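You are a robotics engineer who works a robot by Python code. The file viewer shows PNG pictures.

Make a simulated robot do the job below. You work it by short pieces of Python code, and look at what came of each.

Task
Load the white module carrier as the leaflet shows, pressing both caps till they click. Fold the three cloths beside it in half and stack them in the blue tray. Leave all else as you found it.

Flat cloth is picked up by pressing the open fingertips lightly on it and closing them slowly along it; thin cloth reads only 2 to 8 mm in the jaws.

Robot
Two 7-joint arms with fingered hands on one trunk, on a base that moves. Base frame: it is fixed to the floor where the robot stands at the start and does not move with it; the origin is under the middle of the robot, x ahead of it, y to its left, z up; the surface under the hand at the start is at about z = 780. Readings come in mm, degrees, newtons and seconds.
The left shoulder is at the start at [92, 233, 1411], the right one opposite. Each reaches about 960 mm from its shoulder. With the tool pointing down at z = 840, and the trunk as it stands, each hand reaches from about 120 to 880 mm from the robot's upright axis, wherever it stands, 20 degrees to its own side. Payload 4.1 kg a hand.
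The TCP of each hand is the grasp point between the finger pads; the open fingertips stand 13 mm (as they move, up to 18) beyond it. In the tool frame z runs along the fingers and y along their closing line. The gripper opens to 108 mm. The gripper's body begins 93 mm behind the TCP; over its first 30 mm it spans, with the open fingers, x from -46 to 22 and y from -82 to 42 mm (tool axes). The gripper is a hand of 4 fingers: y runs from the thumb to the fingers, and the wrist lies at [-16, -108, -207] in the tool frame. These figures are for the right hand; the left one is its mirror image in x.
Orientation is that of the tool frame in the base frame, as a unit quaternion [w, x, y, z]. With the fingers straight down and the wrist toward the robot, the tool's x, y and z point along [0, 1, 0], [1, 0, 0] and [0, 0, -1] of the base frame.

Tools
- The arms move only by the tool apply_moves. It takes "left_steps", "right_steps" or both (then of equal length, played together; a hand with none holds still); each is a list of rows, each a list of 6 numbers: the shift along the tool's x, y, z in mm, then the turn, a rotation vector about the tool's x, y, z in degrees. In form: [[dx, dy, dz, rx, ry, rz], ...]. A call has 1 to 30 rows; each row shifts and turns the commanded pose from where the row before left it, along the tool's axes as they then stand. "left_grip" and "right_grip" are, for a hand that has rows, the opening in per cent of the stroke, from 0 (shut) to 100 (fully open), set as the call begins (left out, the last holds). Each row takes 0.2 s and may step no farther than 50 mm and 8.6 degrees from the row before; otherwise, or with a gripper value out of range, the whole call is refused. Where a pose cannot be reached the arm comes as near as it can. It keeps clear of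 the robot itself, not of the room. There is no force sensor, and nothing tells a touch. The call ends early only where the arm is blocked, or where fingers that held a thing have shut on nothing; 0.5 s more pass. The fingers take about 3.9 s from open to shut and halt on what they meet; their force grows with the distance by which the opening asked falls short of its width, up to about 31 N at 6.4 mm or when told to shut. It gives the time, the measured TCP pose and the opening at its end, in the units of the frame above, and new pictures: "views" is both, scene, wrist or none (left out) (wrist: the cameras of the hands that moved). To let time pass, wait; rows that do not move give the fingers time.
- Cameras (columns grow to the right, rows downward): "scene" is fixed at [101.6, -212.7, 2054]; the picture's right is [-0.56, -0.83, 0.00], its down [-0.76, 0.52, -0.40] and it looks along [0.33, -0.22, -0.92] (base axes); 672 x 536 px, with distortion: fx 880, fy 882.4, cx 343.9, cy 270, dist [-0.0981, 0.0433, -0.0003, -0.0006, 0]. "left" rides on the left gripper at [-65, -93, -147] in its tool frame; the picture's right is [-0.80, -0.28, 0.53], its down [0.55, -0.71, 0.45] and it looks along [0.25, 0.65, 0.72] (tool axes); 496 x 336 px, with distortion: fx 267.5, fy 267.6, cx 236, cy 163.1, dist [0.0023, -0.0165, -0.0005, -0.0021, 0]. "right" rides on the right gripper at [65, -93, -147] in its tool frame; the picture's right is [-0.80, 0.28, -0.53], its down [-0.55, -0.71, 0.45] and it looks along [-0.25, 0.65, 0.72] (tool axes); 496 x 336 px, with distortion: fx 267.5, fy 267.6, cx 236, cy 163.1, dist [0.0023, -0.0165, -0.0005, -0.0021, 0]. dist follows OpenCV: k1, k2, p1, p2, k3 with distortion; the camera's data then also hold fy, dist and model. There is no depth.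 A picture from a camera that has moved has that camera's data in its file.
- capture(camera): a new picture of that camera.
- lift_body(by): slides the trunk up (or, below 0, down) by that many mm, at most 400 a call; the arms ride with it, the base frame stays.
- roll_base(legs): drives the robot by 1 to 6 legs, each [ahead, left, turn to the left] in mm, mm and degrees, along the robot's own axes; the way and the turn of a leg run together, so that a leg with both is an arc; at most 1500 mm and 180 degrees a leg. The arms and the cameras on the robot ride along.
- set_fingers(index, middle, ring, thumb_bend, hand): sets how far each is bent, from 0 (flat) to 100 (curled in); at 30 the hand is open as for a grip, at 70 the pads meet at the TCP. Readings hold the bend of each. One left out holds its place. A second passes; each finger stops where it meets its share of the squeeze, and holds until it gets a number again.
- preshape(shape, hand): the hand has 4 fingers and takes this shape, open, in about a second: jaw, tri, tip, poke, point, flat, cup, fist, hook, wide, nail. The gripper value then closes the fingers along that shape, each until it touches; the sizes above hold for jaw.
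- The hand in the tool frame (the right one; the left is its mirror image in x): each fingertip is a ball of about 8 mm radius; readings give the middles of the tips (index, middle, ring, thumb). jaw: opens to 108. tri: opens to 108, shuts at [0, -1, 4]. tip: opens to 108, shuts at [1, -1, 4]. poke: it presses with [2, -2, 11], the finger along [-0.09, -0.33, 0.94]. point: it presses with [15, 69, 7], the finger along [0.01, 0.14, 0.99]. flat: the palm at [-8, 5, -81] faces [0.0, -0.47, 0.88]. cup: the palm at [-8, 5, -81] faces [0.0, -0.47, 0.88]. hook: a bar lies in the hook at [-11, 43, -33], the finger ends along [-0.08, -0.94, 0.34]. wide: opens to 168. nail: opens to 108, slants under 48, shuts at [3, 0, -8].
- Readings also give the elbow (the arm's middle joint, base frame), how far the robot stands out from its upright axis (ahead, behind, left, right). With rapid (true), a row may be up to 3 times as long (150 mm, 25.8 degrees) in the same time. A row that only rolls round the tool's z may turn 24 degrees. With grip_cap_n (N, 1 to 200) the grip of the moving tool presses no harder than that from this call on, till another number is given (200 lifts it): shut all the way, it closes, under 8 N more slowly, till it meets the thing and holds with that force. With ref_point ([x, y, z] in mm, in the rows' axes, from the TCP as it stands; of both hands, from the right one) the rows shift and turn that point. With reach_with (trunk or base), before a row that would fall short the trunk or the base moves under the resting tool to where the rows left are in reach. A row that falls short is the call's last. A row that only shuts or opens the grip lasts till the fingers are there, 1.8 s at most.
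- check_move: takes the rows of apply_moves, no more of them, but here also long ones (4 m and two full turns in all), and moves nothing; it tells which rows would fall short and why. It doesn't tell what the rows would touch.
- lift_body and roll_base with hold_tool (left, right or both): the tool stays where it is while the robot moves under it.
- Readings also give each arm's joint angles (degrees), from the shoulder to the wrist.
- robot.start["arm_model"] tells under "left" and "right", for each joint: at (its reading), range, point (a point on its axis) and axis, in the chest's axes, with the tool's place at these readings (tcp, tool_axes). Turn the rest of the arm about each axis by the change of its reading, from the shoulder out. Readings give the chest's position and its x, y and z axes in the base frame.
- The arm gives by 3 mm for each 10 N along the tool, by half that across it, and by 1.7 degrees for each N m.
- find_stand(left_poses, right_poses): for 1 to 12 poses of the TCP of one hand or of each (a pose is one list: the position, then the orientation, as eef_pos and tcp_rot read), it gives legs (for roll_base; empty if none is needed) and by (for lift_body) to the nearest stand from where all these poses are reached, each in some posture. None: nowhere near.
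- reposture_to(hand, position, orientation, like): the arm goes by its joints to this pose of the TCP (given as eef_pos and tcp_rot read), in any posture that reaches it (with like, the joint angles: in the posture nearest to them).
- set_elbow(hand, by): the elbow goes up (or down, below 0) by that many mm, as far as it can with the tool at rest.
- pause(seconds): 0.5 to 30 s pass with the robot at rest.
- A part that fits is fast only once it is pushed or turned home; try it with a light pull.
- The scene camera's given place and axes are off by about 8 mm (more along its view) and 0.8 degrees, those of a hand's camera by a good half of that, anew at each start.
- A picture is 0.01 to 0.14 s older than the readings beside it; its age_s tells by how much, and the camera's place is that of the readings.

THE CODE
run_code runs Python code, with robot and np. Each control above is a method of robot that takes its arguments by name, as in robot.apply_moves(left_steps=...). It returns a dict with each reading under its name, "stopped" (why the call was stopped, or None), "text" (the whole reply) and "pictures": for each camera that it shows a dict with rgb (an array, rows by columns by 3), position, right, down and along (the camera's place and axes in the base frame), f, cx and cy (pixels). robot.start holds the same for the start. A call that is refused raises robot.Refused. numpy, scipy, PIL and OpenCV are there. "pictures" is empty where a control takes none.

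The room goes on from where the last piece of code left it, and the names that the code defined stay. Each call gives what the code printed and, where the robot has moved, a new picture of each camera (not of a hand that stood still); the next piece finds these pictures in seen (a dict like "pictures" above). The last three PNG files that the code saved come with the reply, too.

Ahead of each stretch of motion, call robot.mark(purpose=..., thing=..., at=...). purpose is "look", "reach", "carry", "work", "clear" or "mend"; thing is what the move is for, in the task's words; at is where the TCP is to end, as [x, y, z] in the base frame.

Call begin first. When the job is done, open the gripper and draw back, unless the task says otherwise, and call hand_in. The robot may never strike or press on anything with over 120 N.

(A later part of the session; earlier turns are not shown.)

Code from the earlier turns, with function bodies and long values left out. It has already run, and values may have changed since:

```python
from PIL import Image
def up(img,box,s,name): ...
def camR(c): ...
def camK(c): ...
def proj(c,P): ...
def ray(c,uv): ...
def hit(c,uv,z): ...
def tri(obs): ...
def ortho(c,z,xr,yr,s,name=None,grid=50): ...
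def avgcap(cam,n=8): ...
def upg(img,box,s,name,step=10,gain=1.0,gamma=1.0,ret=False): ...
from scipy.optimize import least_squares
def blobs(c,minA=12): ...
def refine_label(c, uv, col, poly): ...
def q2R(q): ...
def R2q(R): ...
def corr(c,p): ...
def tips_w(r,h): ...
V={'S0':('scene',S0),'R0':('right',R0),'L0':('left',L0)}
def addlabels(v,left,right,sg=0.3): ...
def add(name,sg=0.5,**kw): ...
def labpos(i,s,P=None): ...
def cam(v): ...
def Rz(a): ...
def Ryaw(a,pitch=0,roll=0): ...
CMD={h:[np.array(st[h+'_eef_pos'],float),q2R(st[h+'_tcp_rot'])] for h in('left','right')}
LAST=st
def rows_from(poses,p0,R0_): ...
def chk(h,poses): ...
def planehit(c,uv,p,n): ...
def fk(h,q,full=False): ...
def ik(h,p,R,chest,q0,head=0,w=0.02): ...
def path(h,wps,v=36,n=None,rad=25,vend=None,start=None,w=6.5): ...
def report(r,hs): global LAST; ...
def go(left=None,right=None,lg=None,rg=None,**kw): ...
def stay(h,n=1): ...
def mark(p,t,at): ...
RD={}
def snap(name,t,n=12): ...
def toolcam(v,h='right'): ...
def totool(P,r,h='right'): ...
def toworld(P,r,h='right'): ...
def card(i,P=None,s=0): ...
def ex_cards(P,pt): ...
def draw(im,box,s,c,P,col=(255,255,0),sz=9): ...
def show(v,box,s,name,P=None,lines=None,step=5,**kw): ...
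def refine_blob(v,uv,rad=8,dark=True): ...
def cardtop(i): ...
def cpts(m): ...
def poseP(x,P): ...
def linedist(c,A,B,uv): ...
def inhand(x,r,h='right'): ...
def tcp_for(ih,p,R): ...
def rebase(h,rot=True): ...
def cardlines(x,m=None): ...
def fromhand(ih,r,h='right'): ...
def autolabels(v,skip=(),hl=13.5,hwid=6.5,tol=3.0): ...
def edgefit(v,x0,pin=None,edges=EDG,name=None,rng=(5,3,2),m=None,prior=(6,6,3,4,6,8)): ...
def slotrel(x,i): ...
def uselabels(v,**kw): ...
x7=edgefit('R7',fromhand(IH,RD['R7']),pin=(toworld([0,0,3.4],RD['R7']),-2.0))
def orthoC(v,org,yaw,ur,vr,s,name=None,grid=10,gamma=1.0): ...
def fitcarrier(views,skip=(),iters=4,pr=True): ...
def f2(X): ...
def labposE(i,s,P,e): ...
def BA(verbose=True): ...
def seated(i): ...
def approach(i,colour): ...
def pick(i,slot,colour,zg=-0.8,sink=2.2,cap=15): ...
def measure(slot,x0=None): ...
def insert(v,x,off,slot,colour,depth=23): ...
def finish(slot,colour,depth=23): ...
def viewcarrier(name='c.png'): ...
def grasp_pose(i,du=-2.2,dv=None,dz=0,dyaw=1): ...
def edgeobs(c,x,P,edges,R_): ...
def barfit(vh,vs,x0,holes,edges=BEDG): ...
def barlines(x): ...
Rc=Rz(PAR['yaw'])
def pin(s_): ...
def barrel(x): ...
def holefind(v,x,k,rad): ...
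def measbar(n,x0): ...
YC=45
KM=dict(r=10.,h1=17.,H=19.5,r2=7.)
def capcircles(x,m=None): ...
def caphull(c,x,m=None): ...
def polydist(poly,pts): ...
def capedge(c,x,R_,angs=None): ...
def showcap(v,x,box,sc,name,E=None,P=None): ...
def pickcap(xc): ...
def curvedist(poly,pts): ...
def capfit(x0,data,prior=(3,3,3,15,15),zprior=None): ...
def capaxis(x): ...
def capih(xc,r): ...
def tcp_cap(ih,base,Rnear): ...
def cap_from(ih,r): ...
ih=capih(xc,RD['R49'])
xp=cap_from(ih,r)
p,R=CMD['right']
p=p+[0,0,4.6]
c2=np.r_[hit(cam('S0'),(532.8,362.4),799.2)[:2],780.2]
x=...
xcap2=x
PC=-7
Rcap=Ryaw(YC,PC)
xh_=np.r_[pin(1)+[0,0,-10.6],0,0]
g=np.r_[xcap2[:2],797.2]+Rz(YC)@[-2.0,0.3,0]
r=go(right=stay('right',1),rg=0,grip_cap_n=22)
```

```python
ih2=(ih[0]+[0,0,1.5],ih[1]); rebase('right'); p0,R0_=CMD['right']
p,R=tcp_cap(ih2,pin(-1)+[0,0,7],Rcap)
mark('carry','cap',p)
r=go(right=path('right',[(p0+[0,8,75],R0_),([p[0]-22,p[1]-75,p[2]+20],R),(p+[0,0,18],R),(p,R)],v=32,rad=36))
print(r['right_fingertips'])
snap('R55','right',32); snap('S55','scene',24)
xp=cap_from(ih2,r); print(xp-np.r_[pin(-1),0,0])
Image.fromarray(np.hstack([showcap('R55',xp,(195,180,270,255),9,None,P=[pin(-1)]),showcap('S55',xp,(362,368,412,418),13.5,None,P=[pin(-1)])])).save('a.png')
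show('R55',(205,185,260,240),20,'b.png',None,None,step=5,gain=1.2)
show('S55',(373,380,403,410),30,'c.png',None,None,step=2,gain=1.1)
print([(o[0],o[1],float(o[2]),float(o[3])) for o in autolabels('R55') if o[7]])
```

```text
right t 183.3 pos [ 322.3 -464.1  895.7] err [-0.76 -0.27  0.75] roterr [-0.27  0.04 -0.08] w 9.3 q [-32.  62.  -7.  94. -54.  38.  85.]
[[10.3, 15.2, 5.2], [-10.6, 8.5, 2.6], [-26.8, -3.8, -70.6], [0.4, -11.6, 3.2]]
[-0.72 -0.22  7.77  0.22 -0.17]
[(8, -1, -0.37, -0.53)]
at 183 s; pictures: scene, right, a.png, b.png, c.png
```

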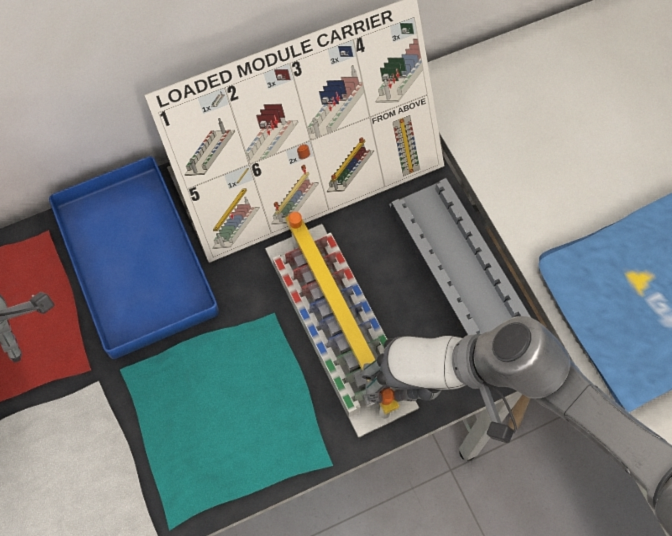

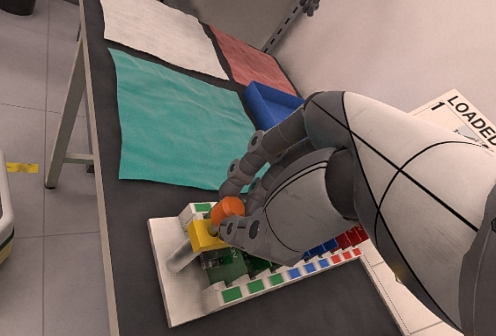

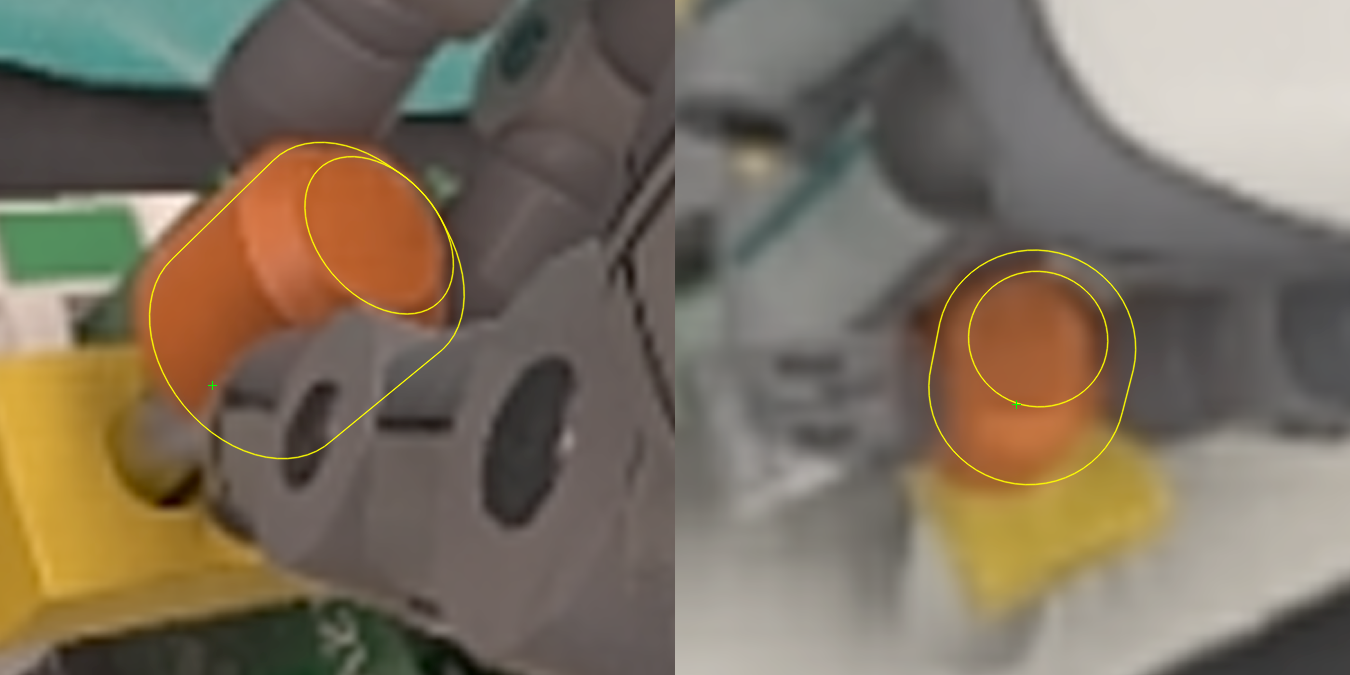

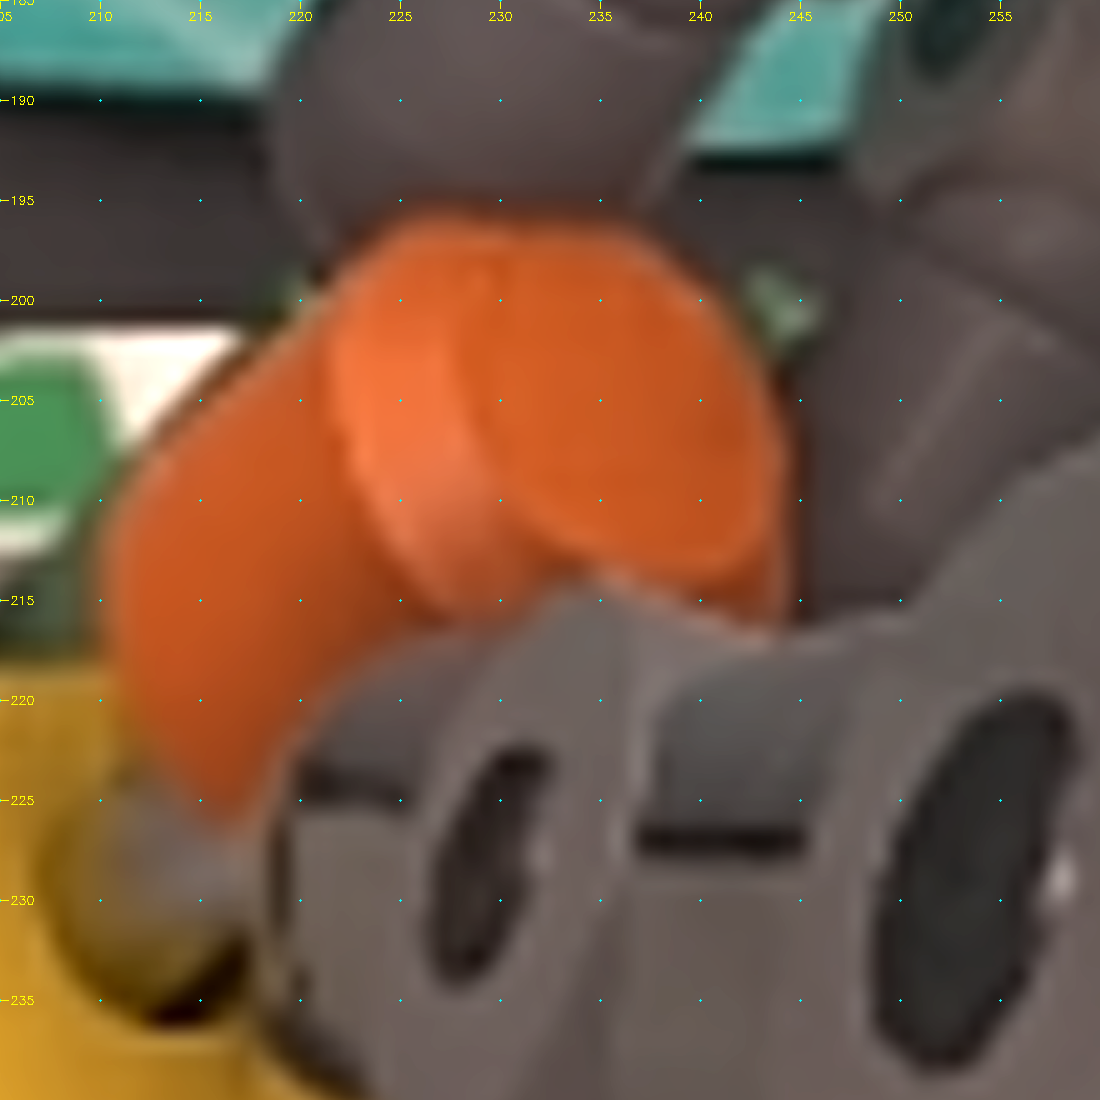

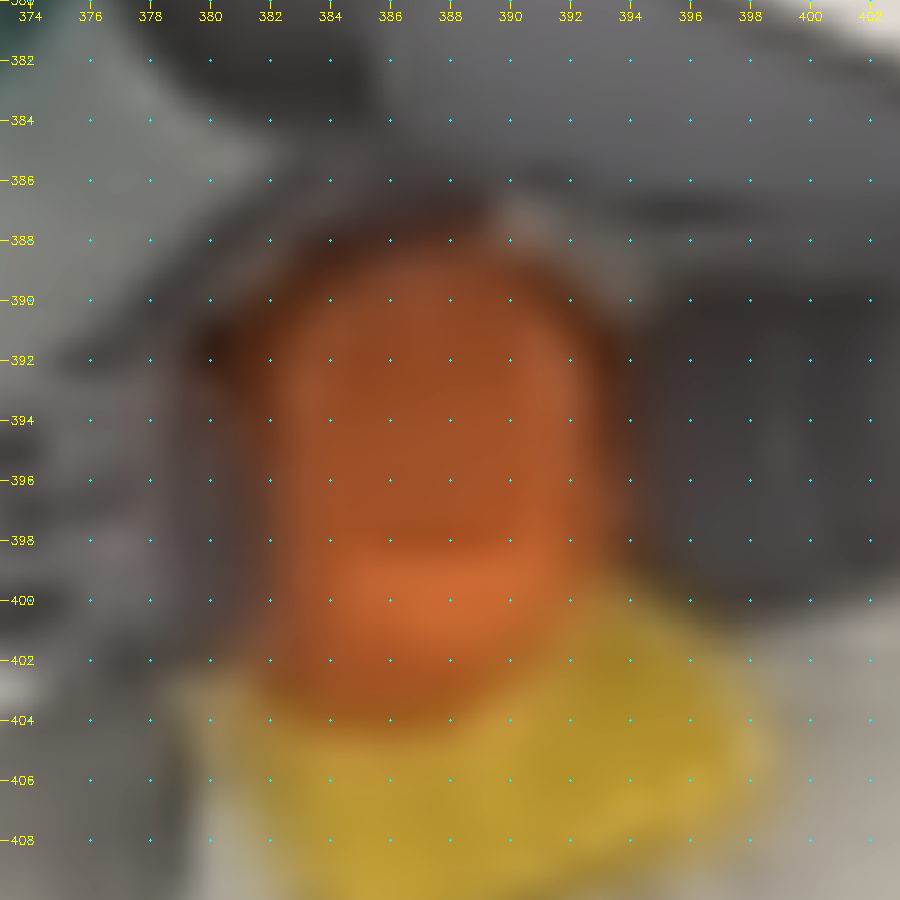

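```python
data=[('R55',2,[(227.6,202),(228.2,206),(230,209.3),(233,212.2),(236.5,213.6),(239.5,213.8),(242,212.7),(243.8,209.5),(243.7,205),(240.7,200),(236.5,196.6)],0.4),
 ('R55',1,[(221.3,203),(221.8,207),(223.4,211),(226,214.6),(224.3,196.5),(227.5,195.5)],0.4),
 ('R55','sil',[(220.5,200),(216.5,203.8),(212.5,207.6),(210,212),(210,216),(211.3,220.5),(214.3,225),(244.8,211),(244.6,215)],0.4),
 ('S55','topc',(387.4,393.4),0.5),('S55','sil',[(386,404.6),(382.3,403.5),(390,403.3),(387.3,387.6),(391.3,389),(383,389.5)],0.4)]
xc=capfit(xp,data); print(xc-np.r_[pin(-1),0,0])
ih2=capih(xc,RD['R55']); rebase('right'); p0,R0_=CMD['right']
mark('work','cap',pin(-1)+[0,0,7])
tg=pin(-1)+Rc@[-0.2,-0.3,0]
pa,R=tcp_cap(ih2,tg+[0,0,2.5],R0_); pb=pa+[0,0,-7]
r=go(right=[(p0*0.35+pa*0.65,R),(pa,R),(pa+[0,0,-2.5],R),(pa+[0,0,-5],R),(pb,R)])
print(r['right_fingertips'])
snap('R56','right',24); snap('S56','scene',16)
xp=cap_from(ih2,r); print(xp-np.r_[pin(-1),0,0])
Image.fromarray(np.hstack([showcap('R56',xp,(195,180,270,255),9,None,P=[pin(-1)]),showcap('S56',xp,(362,368,412,418),13.5,None,P=[pin(-1)])])).save('a.png')
```

```text
capfit [ 322.74 -457.66  879.78    1.54   -0.86] [0.5  0.32 0.52 0.88 0.86] [-0.9 -0.5 -0.2 -0.  -0.5 -0.3  0.1  0.6  1.5  1.4  1.9  0.4  0.6  0.9  1.  -0.2 -1.4 -0.1 -0.2 -0.2  0.7  0.6  1.   1.2 -0.1  0.9  1.5  0.9  0.1  1.2 -1.7
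 -0.8 -1.9 -0.9]
[-0.64  1.46  6.88  1.54 -0.86]
right t 184.8 pos [ 322.7 -465.5  884.5] err [-0.24 -0.1   0.01] roterr [-0.02  0.29 -0.04] w 9.1 q [-31.  63.  -9.  93. -56.  37.  86.]
[[9.5, 16.9, 5.5], [-10.6, 8.5, 2.6], [-26.8, -3.8, -70.6], [0.7, -11.5, 3.3]]
[-0.54 -0.31 -4.47  0.22  0.18]
at 185 s; pictures: scene, right, a.png
```

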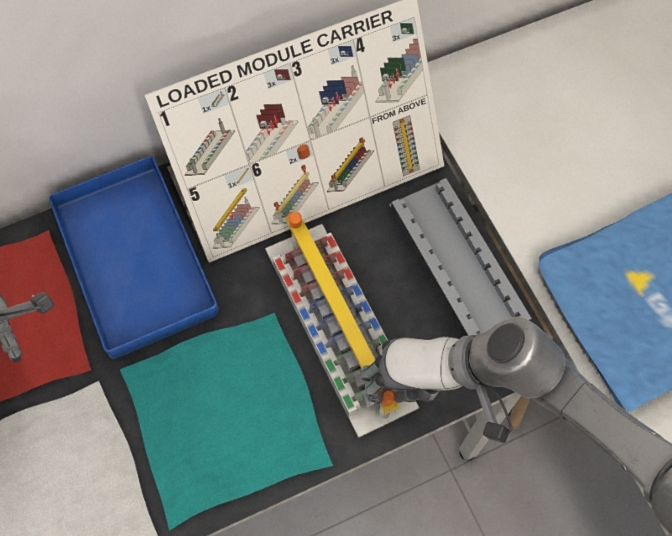

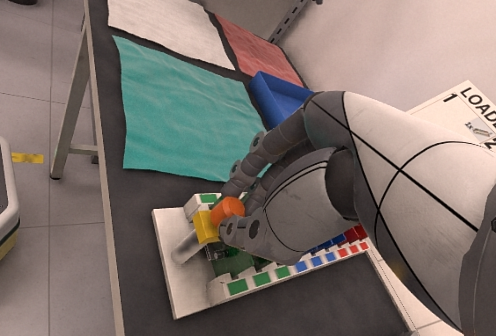

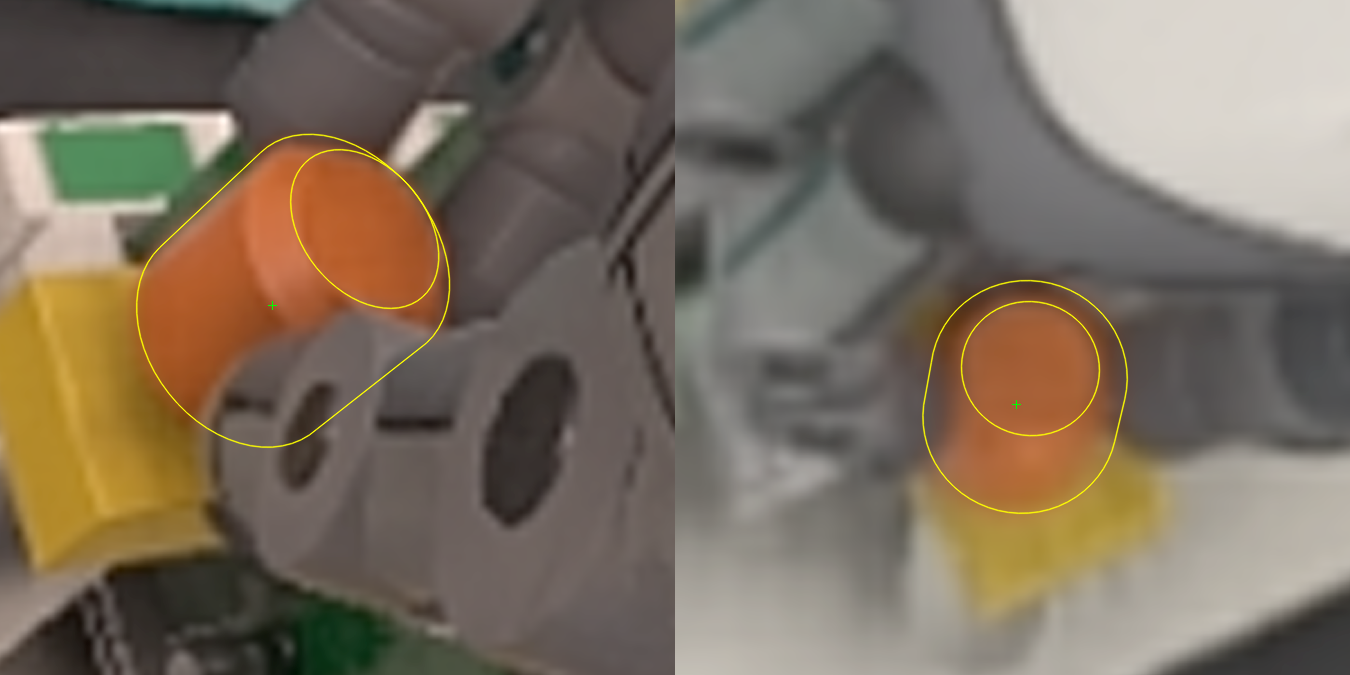

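```python
p,R=CMD['right']
r=go(right=path('right',[(p+[0,0,-8],R)],n=4))
xp=cap_from(ih2,r); print(xp-np.r_[pin(-1),0,0])
p=p+[0,0,-5]
mark('clear','cap',p+[0,0,30])
r=go(right=[(p,R),(p,R),(p,R),(p+[0,0,0.5],R)],rg=34)
snap('R57','right',24)
Rp=Ryaw(YC,-15,0); pp_=np.array([2,-2,11.])
top_home=lambda s_: pin(s_)+[0,0,-10.6+19]
tp=top_home(-1)+[0,0,22]-Rp@pp_
mark('reach','cap',top_home(-1)-Rp@pp_)
r=go(right=path('right',[(tp,Rp)],n=5))
r=robot.preshape(shape='poke',hand='right'); report(r,['right']); print(r['right_fingertips'],r['right_bend'])
snap('R58','right',24); snap('S58','scene',24)
xh_=np.r_[pin(-1)+[0,0,-10.6],0,0]
Image.fromarray(np.hstack([showcap('R57',xh_,(190,175,265,250),7,None),showcap('S58',xh_,(370,380,405,415),15,None),showcap('R58',xh_,(180,180,255,255),7,None,P=np.r_[tips_w(r,'right'),[toworld(pp_,r)]])])).save('a.png')
```

```text
right t 186.1 pos [ 323.4 -465.2  879.2] err [0.46 0.2  2.71] roterr [-0.18  0.22  0.1 ] w 10.4 q [-30.  62. -10.  92. -56.  38.  85.]
[ 0.22  0.01 -9.76  0.29  0.04]
right t 187.4 pos [ 322.4 -465.1  879.2] err [-0.54  0.3  -0.79] roterr [-0.02  0.29 -0.04] w 38.6 q [-31.  62. -10.  92. -56.  37.  85.]
right t 188.8 pos [ 324.4 -461.2  914.2] err [ 0.26 -0.01 -0.24] roterr [ 0.15  0.2  -0.17] w 37.4 q [-35.  60.  -4.  96. -52.  39.  81.]
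right t 190.4 pos [ 323.8 -461.   913.9] err [-0.34  0.19 -0.54] roterr [ 0.2   0.31 -0.16] w 0.0 q [-35.  60.  -4.  96. -52.  39.  81.]
[[2.1, 4.4, 5.5], [-10.8, -4.4, -44.6], [-26.9, -7.6, -52.8], [5.9, -1.3, -41.7]] [68.0, 90.0, 92.0, 100.0]
at 190 s; pictures: scene, right, a.png
```

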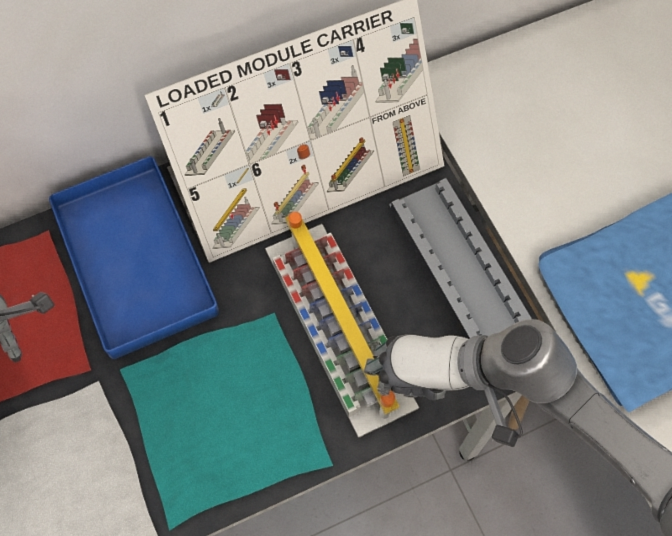

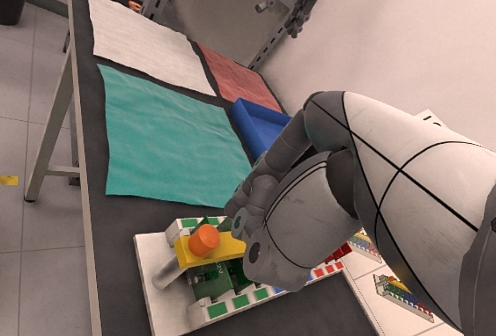

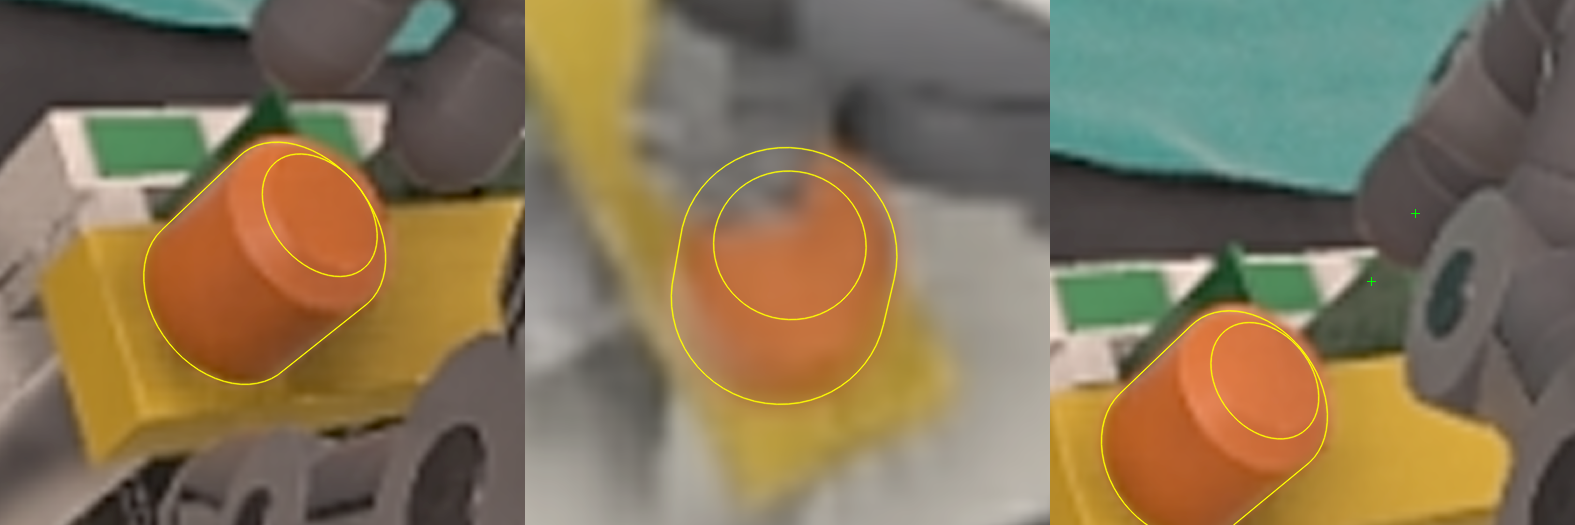

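```python
tipc=np.array(LAST['right_fingertips'][0]); rebase('right',rot=False)
def press_pose(s_,dz): return top_home(s_)+[0,0,8+dz]-Rp@tipc
mark('work','cap',press_pose(-1,0))
r=go(right=path('right',[(press_pose(-1,3.5),Rp)],n=4))
def tipinfo(r,s_): print('   tip',r['right_fingertips'][0],r['right_bend'][0],'ball-home',(tips_w(r,'right')[0]-top_home(s_)-[0,0,8]).round(2))
tipinfo(r,-1); snap('R59','right',24)
e=np.array(r['right_eef_pos'])-CMD['right'][0]; e[2]=0
r=go(right=path('right',[(press_pose(-1,-7)-e,Rp)],n=5)); tipinfo(r,-1); snap('R60','right',24)
Image.fromarray(np.hstack([showcap('R59',xh_,(190,180,260,250),10,None),showcap('R60',xh_,(190,180,260,250),10,None)])).save('a.png')
```

```text
right t 191.7 pos [ 320.8 -464.5  897.2] err [-0.05  0.12  0.22] roterr [ 0.2   0.31 -0.16] w 0.0 q [-34.  59.  -5.  93. -52.  40.  79.]
   tip [2.2, 0.4, 2.8] 71.0 ball-home [-3.37 -3.03  5.3 ]
right t 193.2 pos [ 321.6 -464.5  893.4] err [0.71 0.24 6.92] roterr [-0.18  0.33 -0.11] w 0.0 q [-33.  58.  -5.  92. -51.  41.  78.]
   tip [1.5, 1.3, 2.7] 71.0 ball-home [-1.46 -2.92  1.84]
at 193 s; pictures: scene, right, a.png
```

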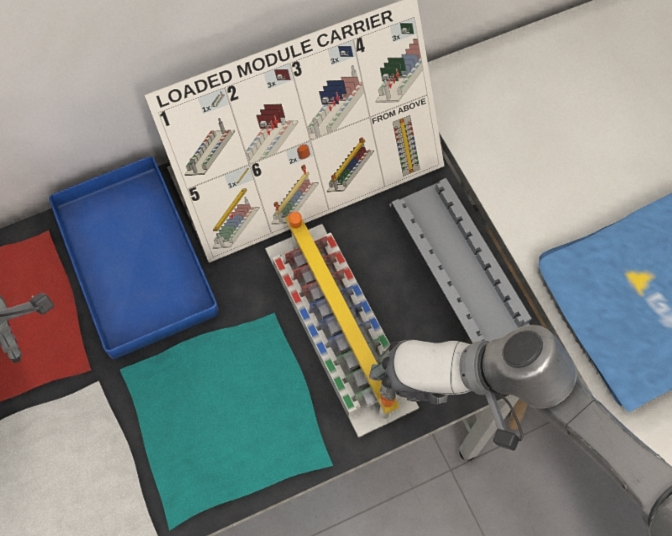

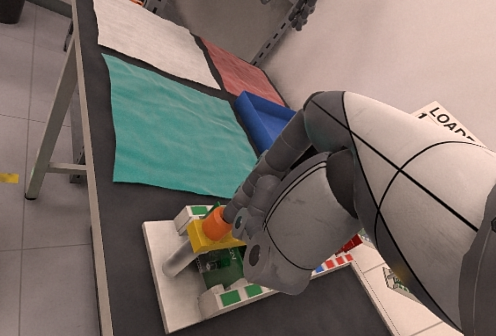

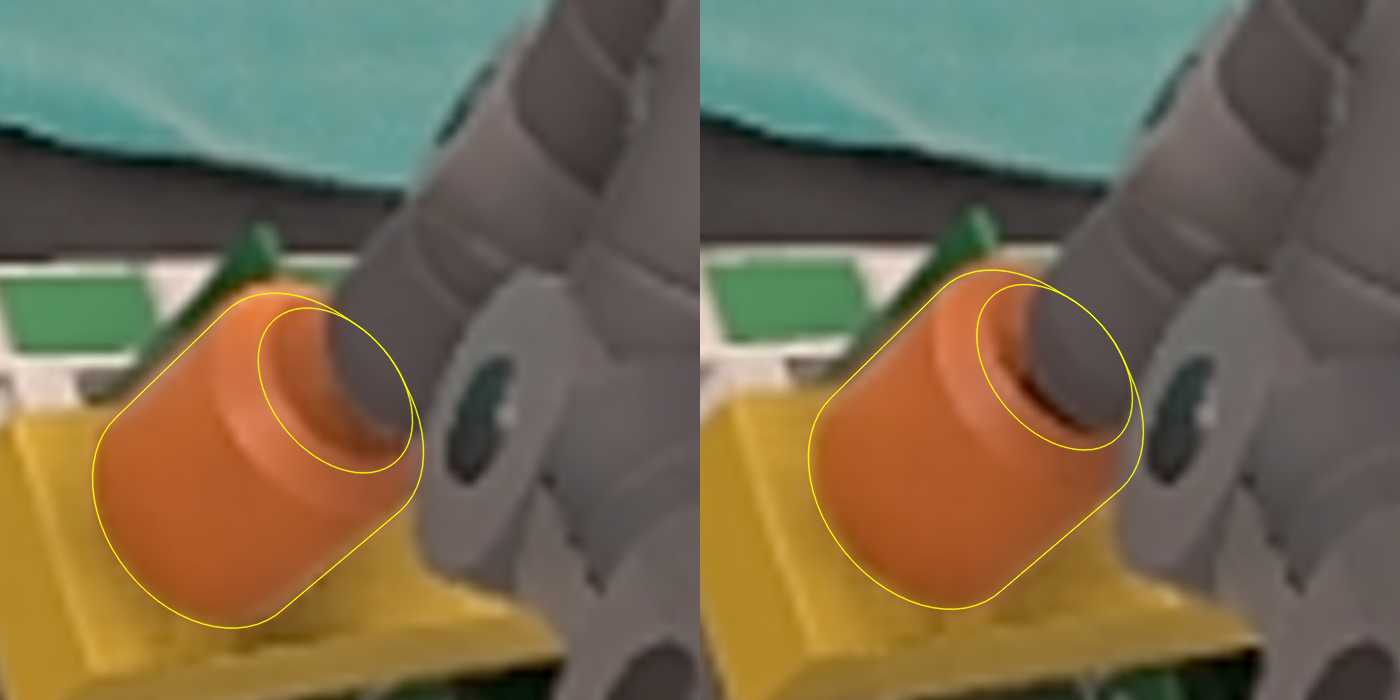

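```python
def capheight(v,s_,angs=[(130,290)],show_=False):
    c=cam(v); x=np.r_[pin(s_)+[0,0,-10],0,0]
    for R_ in (3,1.5):
        E=capedge(c,x,R_,angs)
        s=least_squares(lambda X:np.r_[polydist(caphull(c,np.r_[pin(s_)+X,0,0],dict(KM,r=10.2)),E)/0.3,X[:2]/0.25],[0,0,-10.],loss='soft_l1'); x=np.r_[pin(s_)+s.x,0,0]
    return s.x.round(2)
print([capheight(v_,-1) for v_ in ('R57','R58','R59','R60')])
p,R=CMD['right']
for k,dz in enumerate((-4.5,-8.5)):
    r=go(right=path('right',[(p+[0.3,0.6,dz],R)],n=3)); tipinfo(r,-1); snap('R6%d'%(k+1),'right',20); print(capheight('R6%d'%(k+1),-1))
    if r['stopped'] or (tips_w(r,'right')[0]-top_home(-1))[2]-8<0.2: break
Image.fromarray(np.hstack([showcap('R60',xh_,(190,180,260,250),10,None),showcap('R6%d'%(k+1),xh_,(190,180,260,250),10,None)])).save('a.png')
```

```text
[array([-0.06, -0.23, -9.7 ]), array([-0.11, -0.02, -9.64]), array([-0.04,  0.01, -9.89]), array([ 0.04, -0.38, -9.5 ])]
right t 194.3 pos [ 321.1 -464.   891.7] err [-0.09  0.14  9.72] roterr [-0.28  0.37 -0.1 ] w 0.0 q [-33.  58.  -5.  92. -51.  41.  78.]
   tip [1.5, 1.3, 2.7] 71.0 ball-home [-1.96 -2.41  0.15]
[ -0.02  -0.14 -10.24]
at 194 s; pictures: scene, a.png
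```

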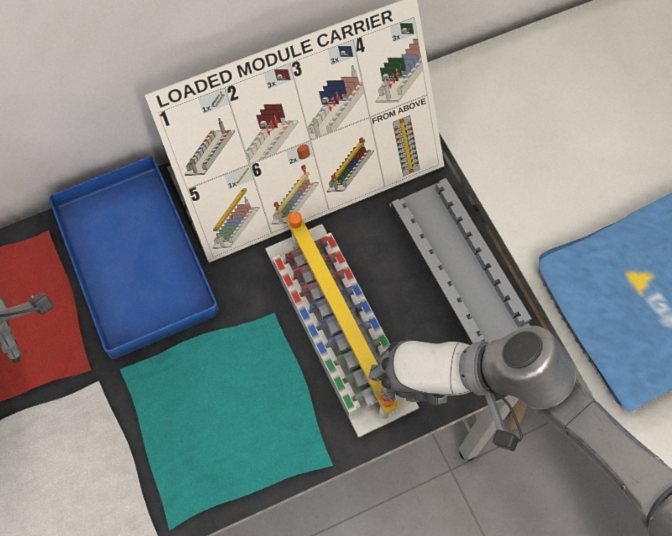

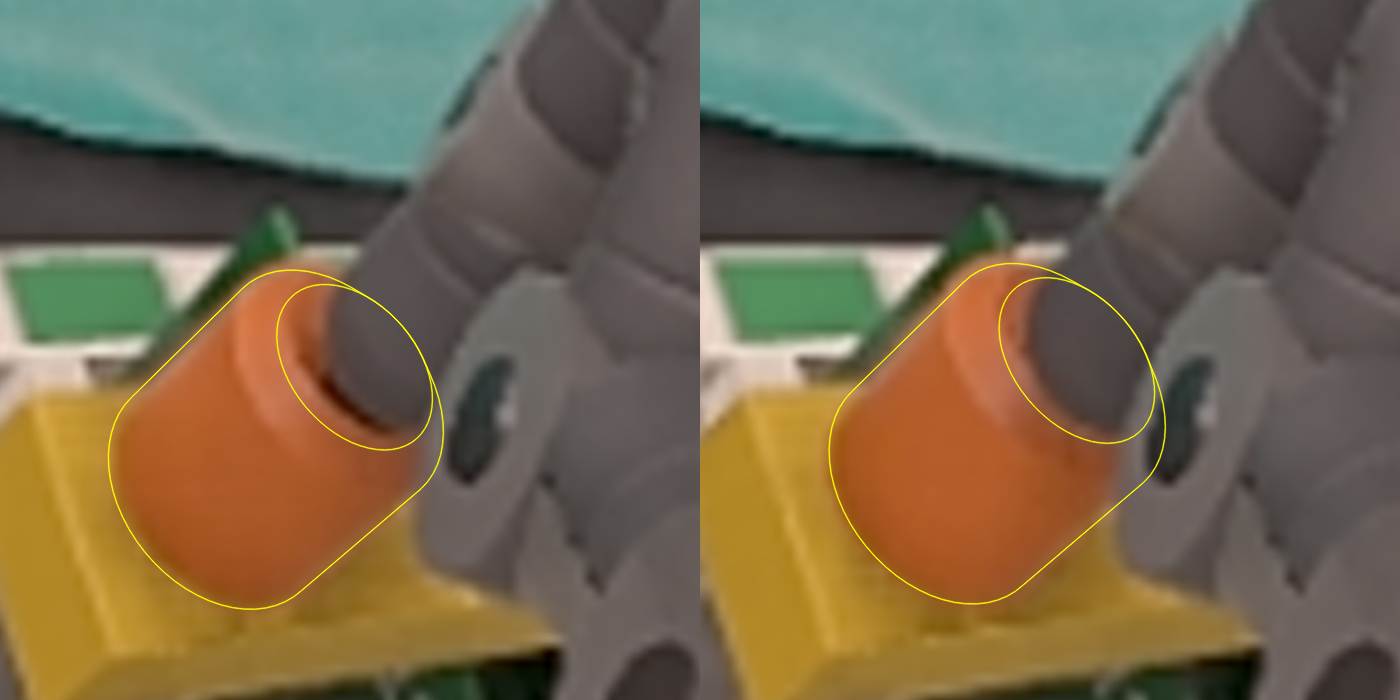

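```python
r=go(right=path('right',[(p+[0.5,0.9,-8.5],R)],n=2)); tipinfo(r,-1); snap('R62','right',20); print(capheight('R62',-1))
r=go(right=path('right',[(p+[0.5,0.9,-13],R)],n=2)); tipinfo(r,-1); snap('R63','right',20); print(capheight('R63',-1))
mark('clear','cap',p+[0,0,25])
pk=CMD['right'][0].copy(); pk[2]=897.0+8
r=go(right=path('right',[(pk,R)],n=4)); tipinfo(r,-1); snap('R64','right',24); print(capheight('R64',-1))
Image.fromarray(np.hstack([showcap('R59',xh_,(185,185,255,255),10,None),showcap('R64',xh_,(185,185,255,255),10,None)])).save('a.png')
```

```text
right t 195.0 pos [ 323.  -463.   891.3] err [ 1.61  0.84 13.32] roterr [-0.47  0.21 -0.12] w 0.0 q [-32.  58.  -5.  91. -51.  41.  78.]
   tip [3.3, -1.4, 3.7] 71.0 ball-home [-2.98 -1.8  -1.93]
[-0.13  0.35 -9.89]
right t 195.6 pos [ 323.1 -462.6  891.6] err [ 1.71  1.24 18.12] roterr [-0.54  0.37 -0.21] w 0.0 q [-32.  58.  -6.  91. -51.  41.  78.]
   tip [3.3, -1.4, 3.7] 71.0 ball-home [-2.89 -1.39 -1.62]
[-0.01 -0.16 -9.89]
right t 196.9 pos [ 321.4 -463.6  905.3] err [0.01 0.24 0.3 ] roterr [ 0.26  0.16 -0.17] w 0.0 q [-34.  59.  -4.  94. -53.  40.  80.]
   tip [2.7, -0.4, 2.9] 71.0 ball-home [-3.65 -2.32 13.1 ]
[ 0.01 -0.81 -8.95]
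at 197 s; pictures: scene, right, a.png
```

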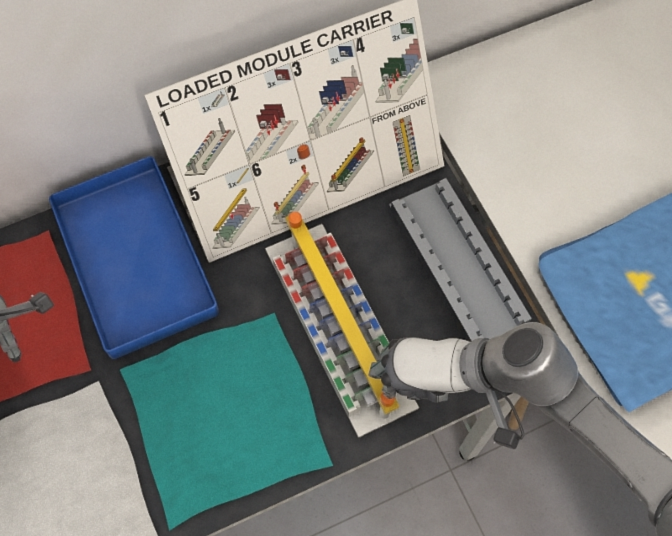

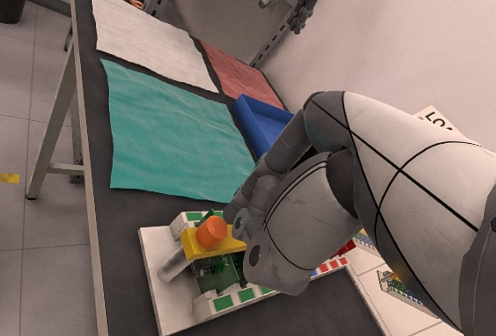

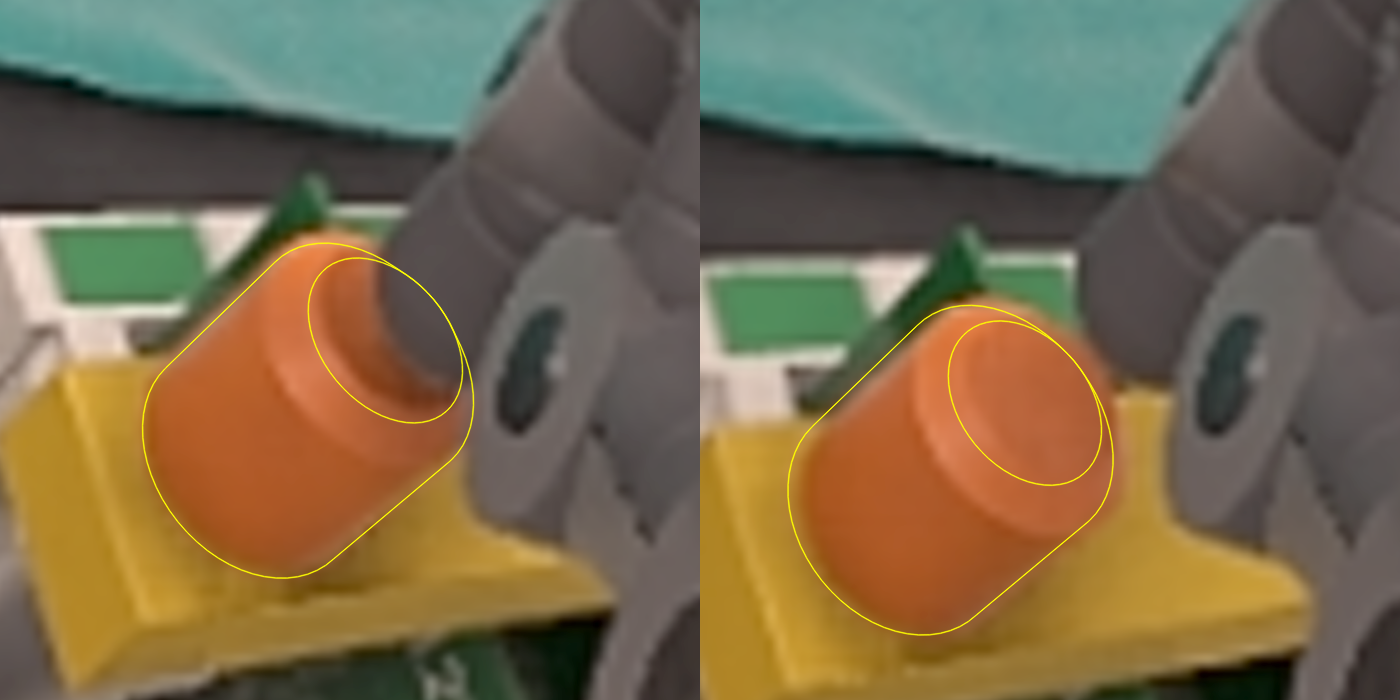

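```python
import inspect
snap('S65','scene',8); snap('R65','right',8); snap('L65','left',8)
for v in ['S65','R65','L65']:
    im=V[v][1]['rgb']; Image.fromarray(np.clip(im,0,255).astype(np.uint8)).resize((im.shape[1]*2,im.shape[0]*2),Image.BICUBIC).save(v+'.png')
```

```text
at 197 s; pictures: S65.png, R65.png, L65.png
```

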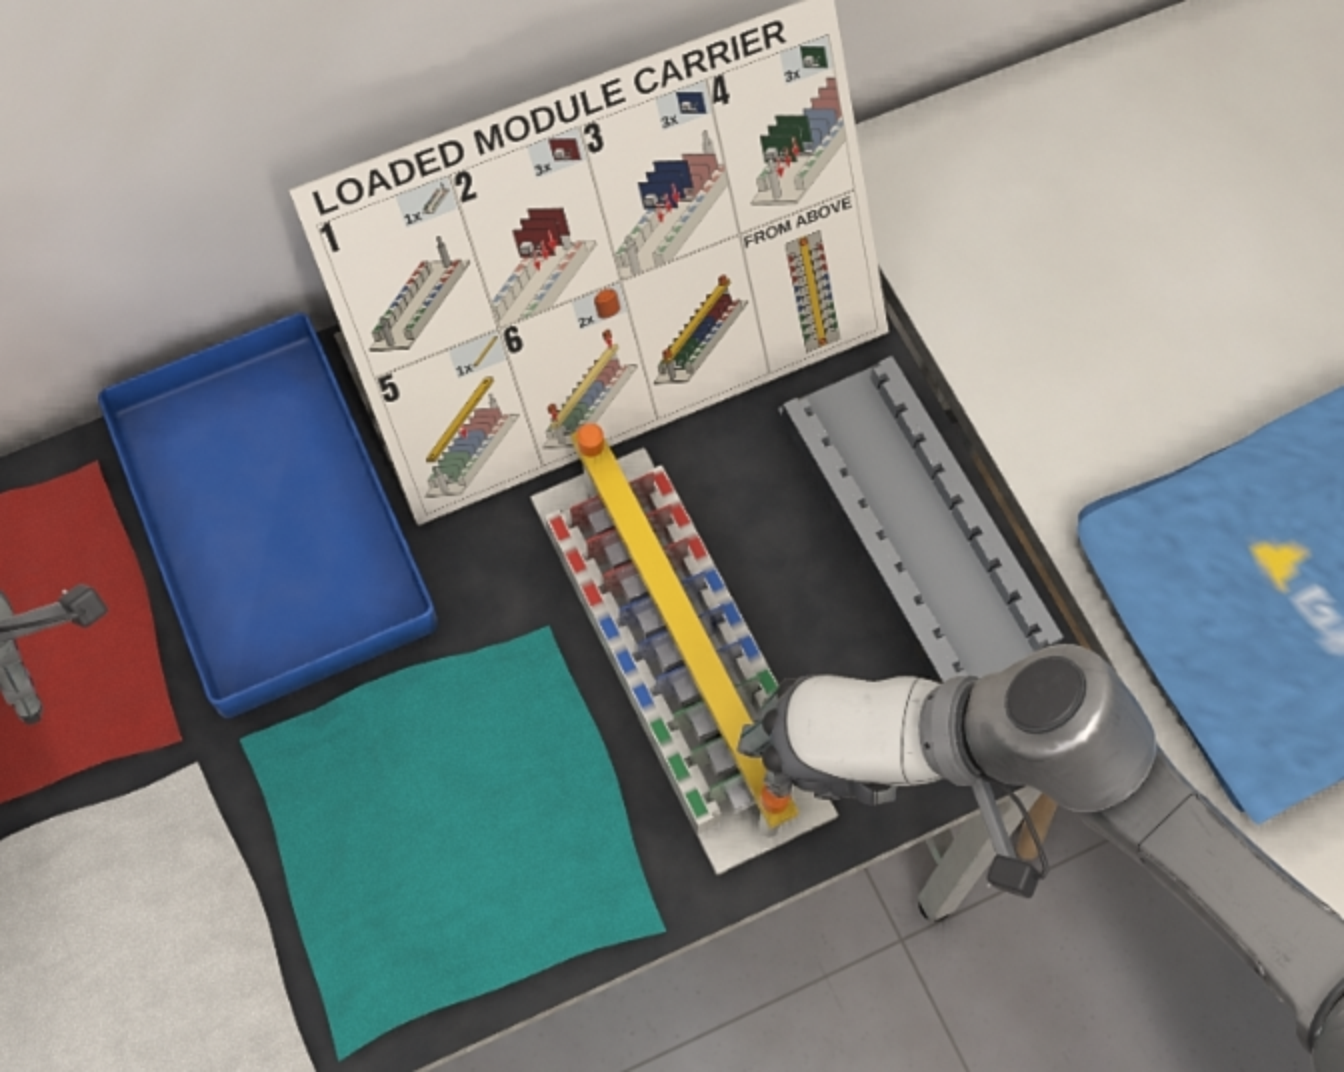

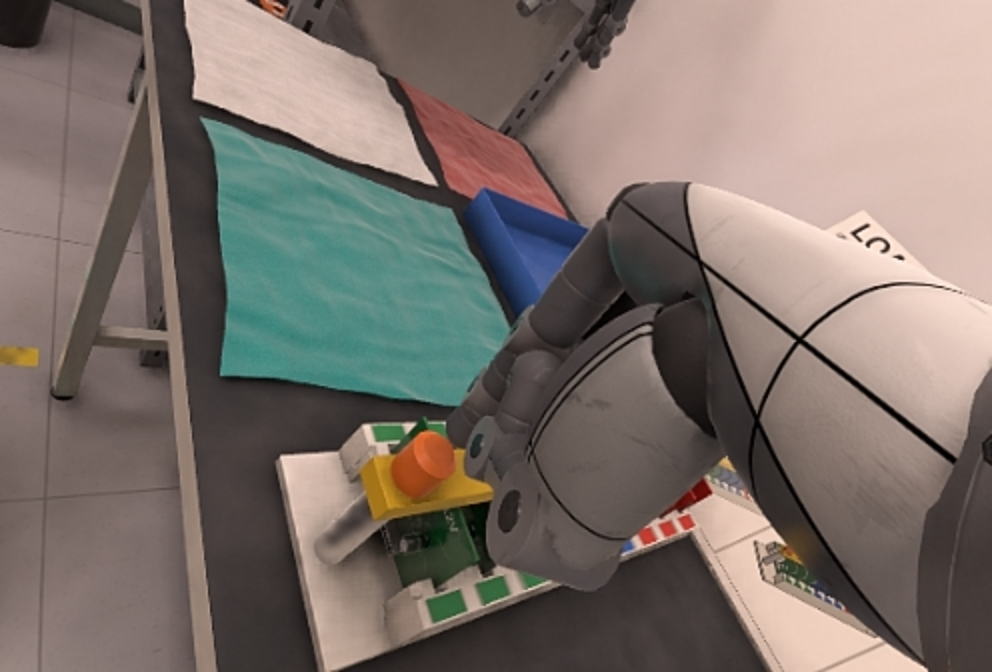

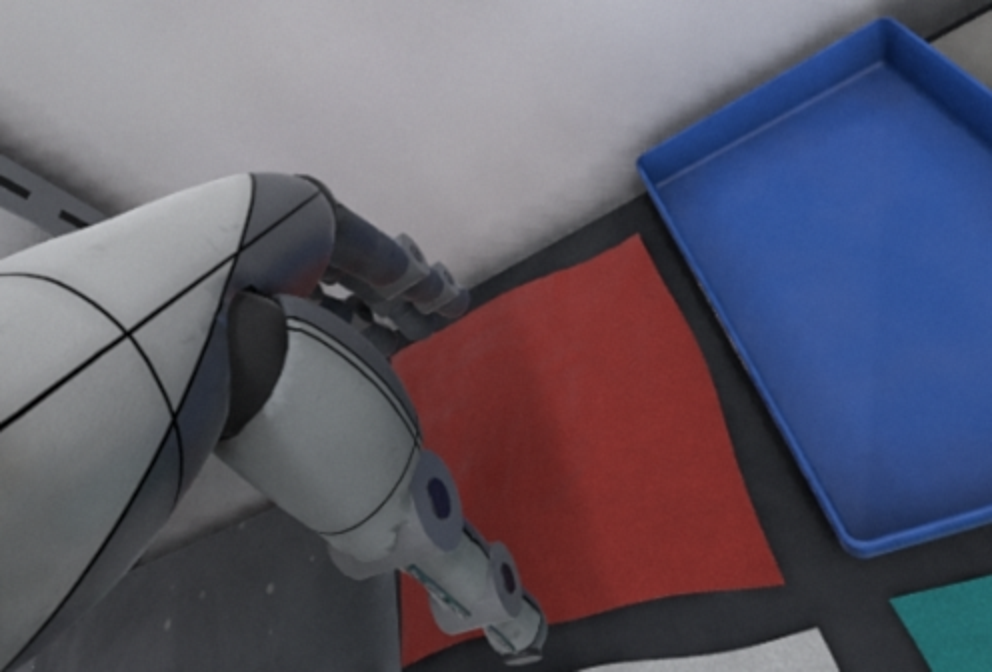

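```python
tipc=np.array([2.5,0.0,2.9])
pA=press_pose(1,12)
print(pA, chk('right',[(pA,Rp)]))
mark('reach','far cap',pA)
p0=CMD['right'][0]
r=go(right=path('right',[(p0+[25,-3,22],Rp),(pA+[-30,4,22],Rp),(pA,Rp)],v=40,rad=30))
tipinfo(r,1)
snap('R66','right',12); snap('S66','scene',8)
print(capheight('R66',1))
```

```text
[ 627.54 -504.64  904.1 ] every row is in reach
right fingertips at the last pose, as now bent (base frame): [[627.0, -502.0, 901.0], [623.0, -523.0, 952.0], [631.0, -539.0, 959.0], [613.0, -510.0, 947.0]]
right t 199.9 pos [ 628.2 -504.1  903.8] err [ 0.66  0.54 -0.3 ] roterr [ 0.2   0.31 -0.16] w 0.0 q [ 22.  53. -27.  44. -54.  55.  84.]
   tip [2.7, -0.4, 2.9] 71.0 ball-home [ 0.22  0.4  11.6 ]
[-0.06  0.03 -9.76]
at 200 s; pictures: scene, right
```

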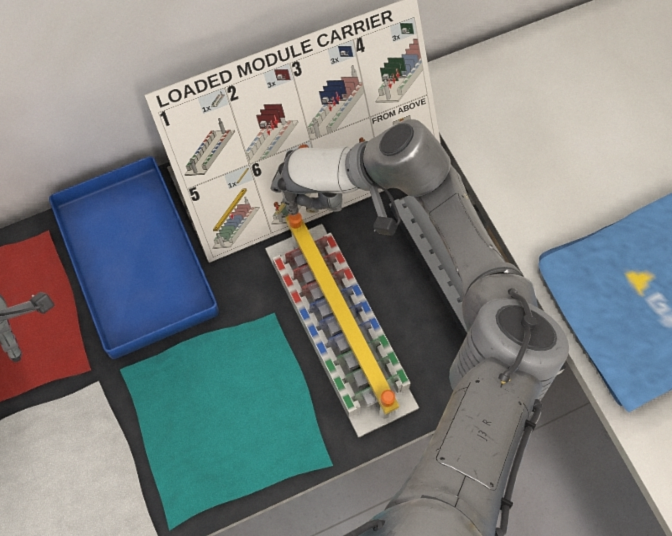

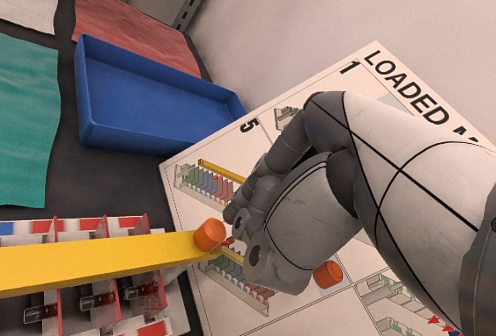

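```python
mark('work','far cap',press_pose(1,-16))
off=np.array([-0.3,-0.4,0])
r=go(right=path('right',[(press_pose(1,-3.5)+off,Rp)],v=6))
tipinfo(r,1); snap('R67','right',8); print(capheight('R67',1))
r=go(right=path('right',[(press_pose(1,-16.5)+off,Rp)],v=3))
tipinfo(r,1); snap('R68','right',8); print(capheight('R68',1))
ims=[]
for v in ['R66','R67','R68']:
    c=cam(v); u=proj(c,pin(1)[None])[0]; b=np.array([int(u[0])-35,int(u[1])-35,int(u[0])+35,int(u[1])+35])
    ims.append(showcap(v,np.r_[pin(1)+[0,0,-10.6],0,0],b,7,None))
Image.fromarray(np.hstack(ims)).save('a.png')
```

```text
right t 201.0 pos [ 628.  -504.   892.7] err [0.76 1.04 4.1 ] roterr [ 0.03  0.24 -0.12] w 0.0 q [ 22.  51. -28.  41. -53.  56.  82.]
   tip [3.0, -0.2, 2.5] 71.0 ball-home [-0.12  0.78  0.94]
[-0.21  0.2  -9.07]
right t 202.9 pos [ 628.9 -504.2  891.4] err [ 1.66  0.84 15.8 ] roterr [-0.68  0.29 -0.11] w 0.0 q [ 24.  50. -28.  38. -52.  57.  79.]
   tip [1.7, -0.1, 2.1] 71.0 ball-home [ 1.71 -0.32  0.06]
[-0.11  0.05 -9.9 ]
at 203 s; pictures: scene, right, a.png
```

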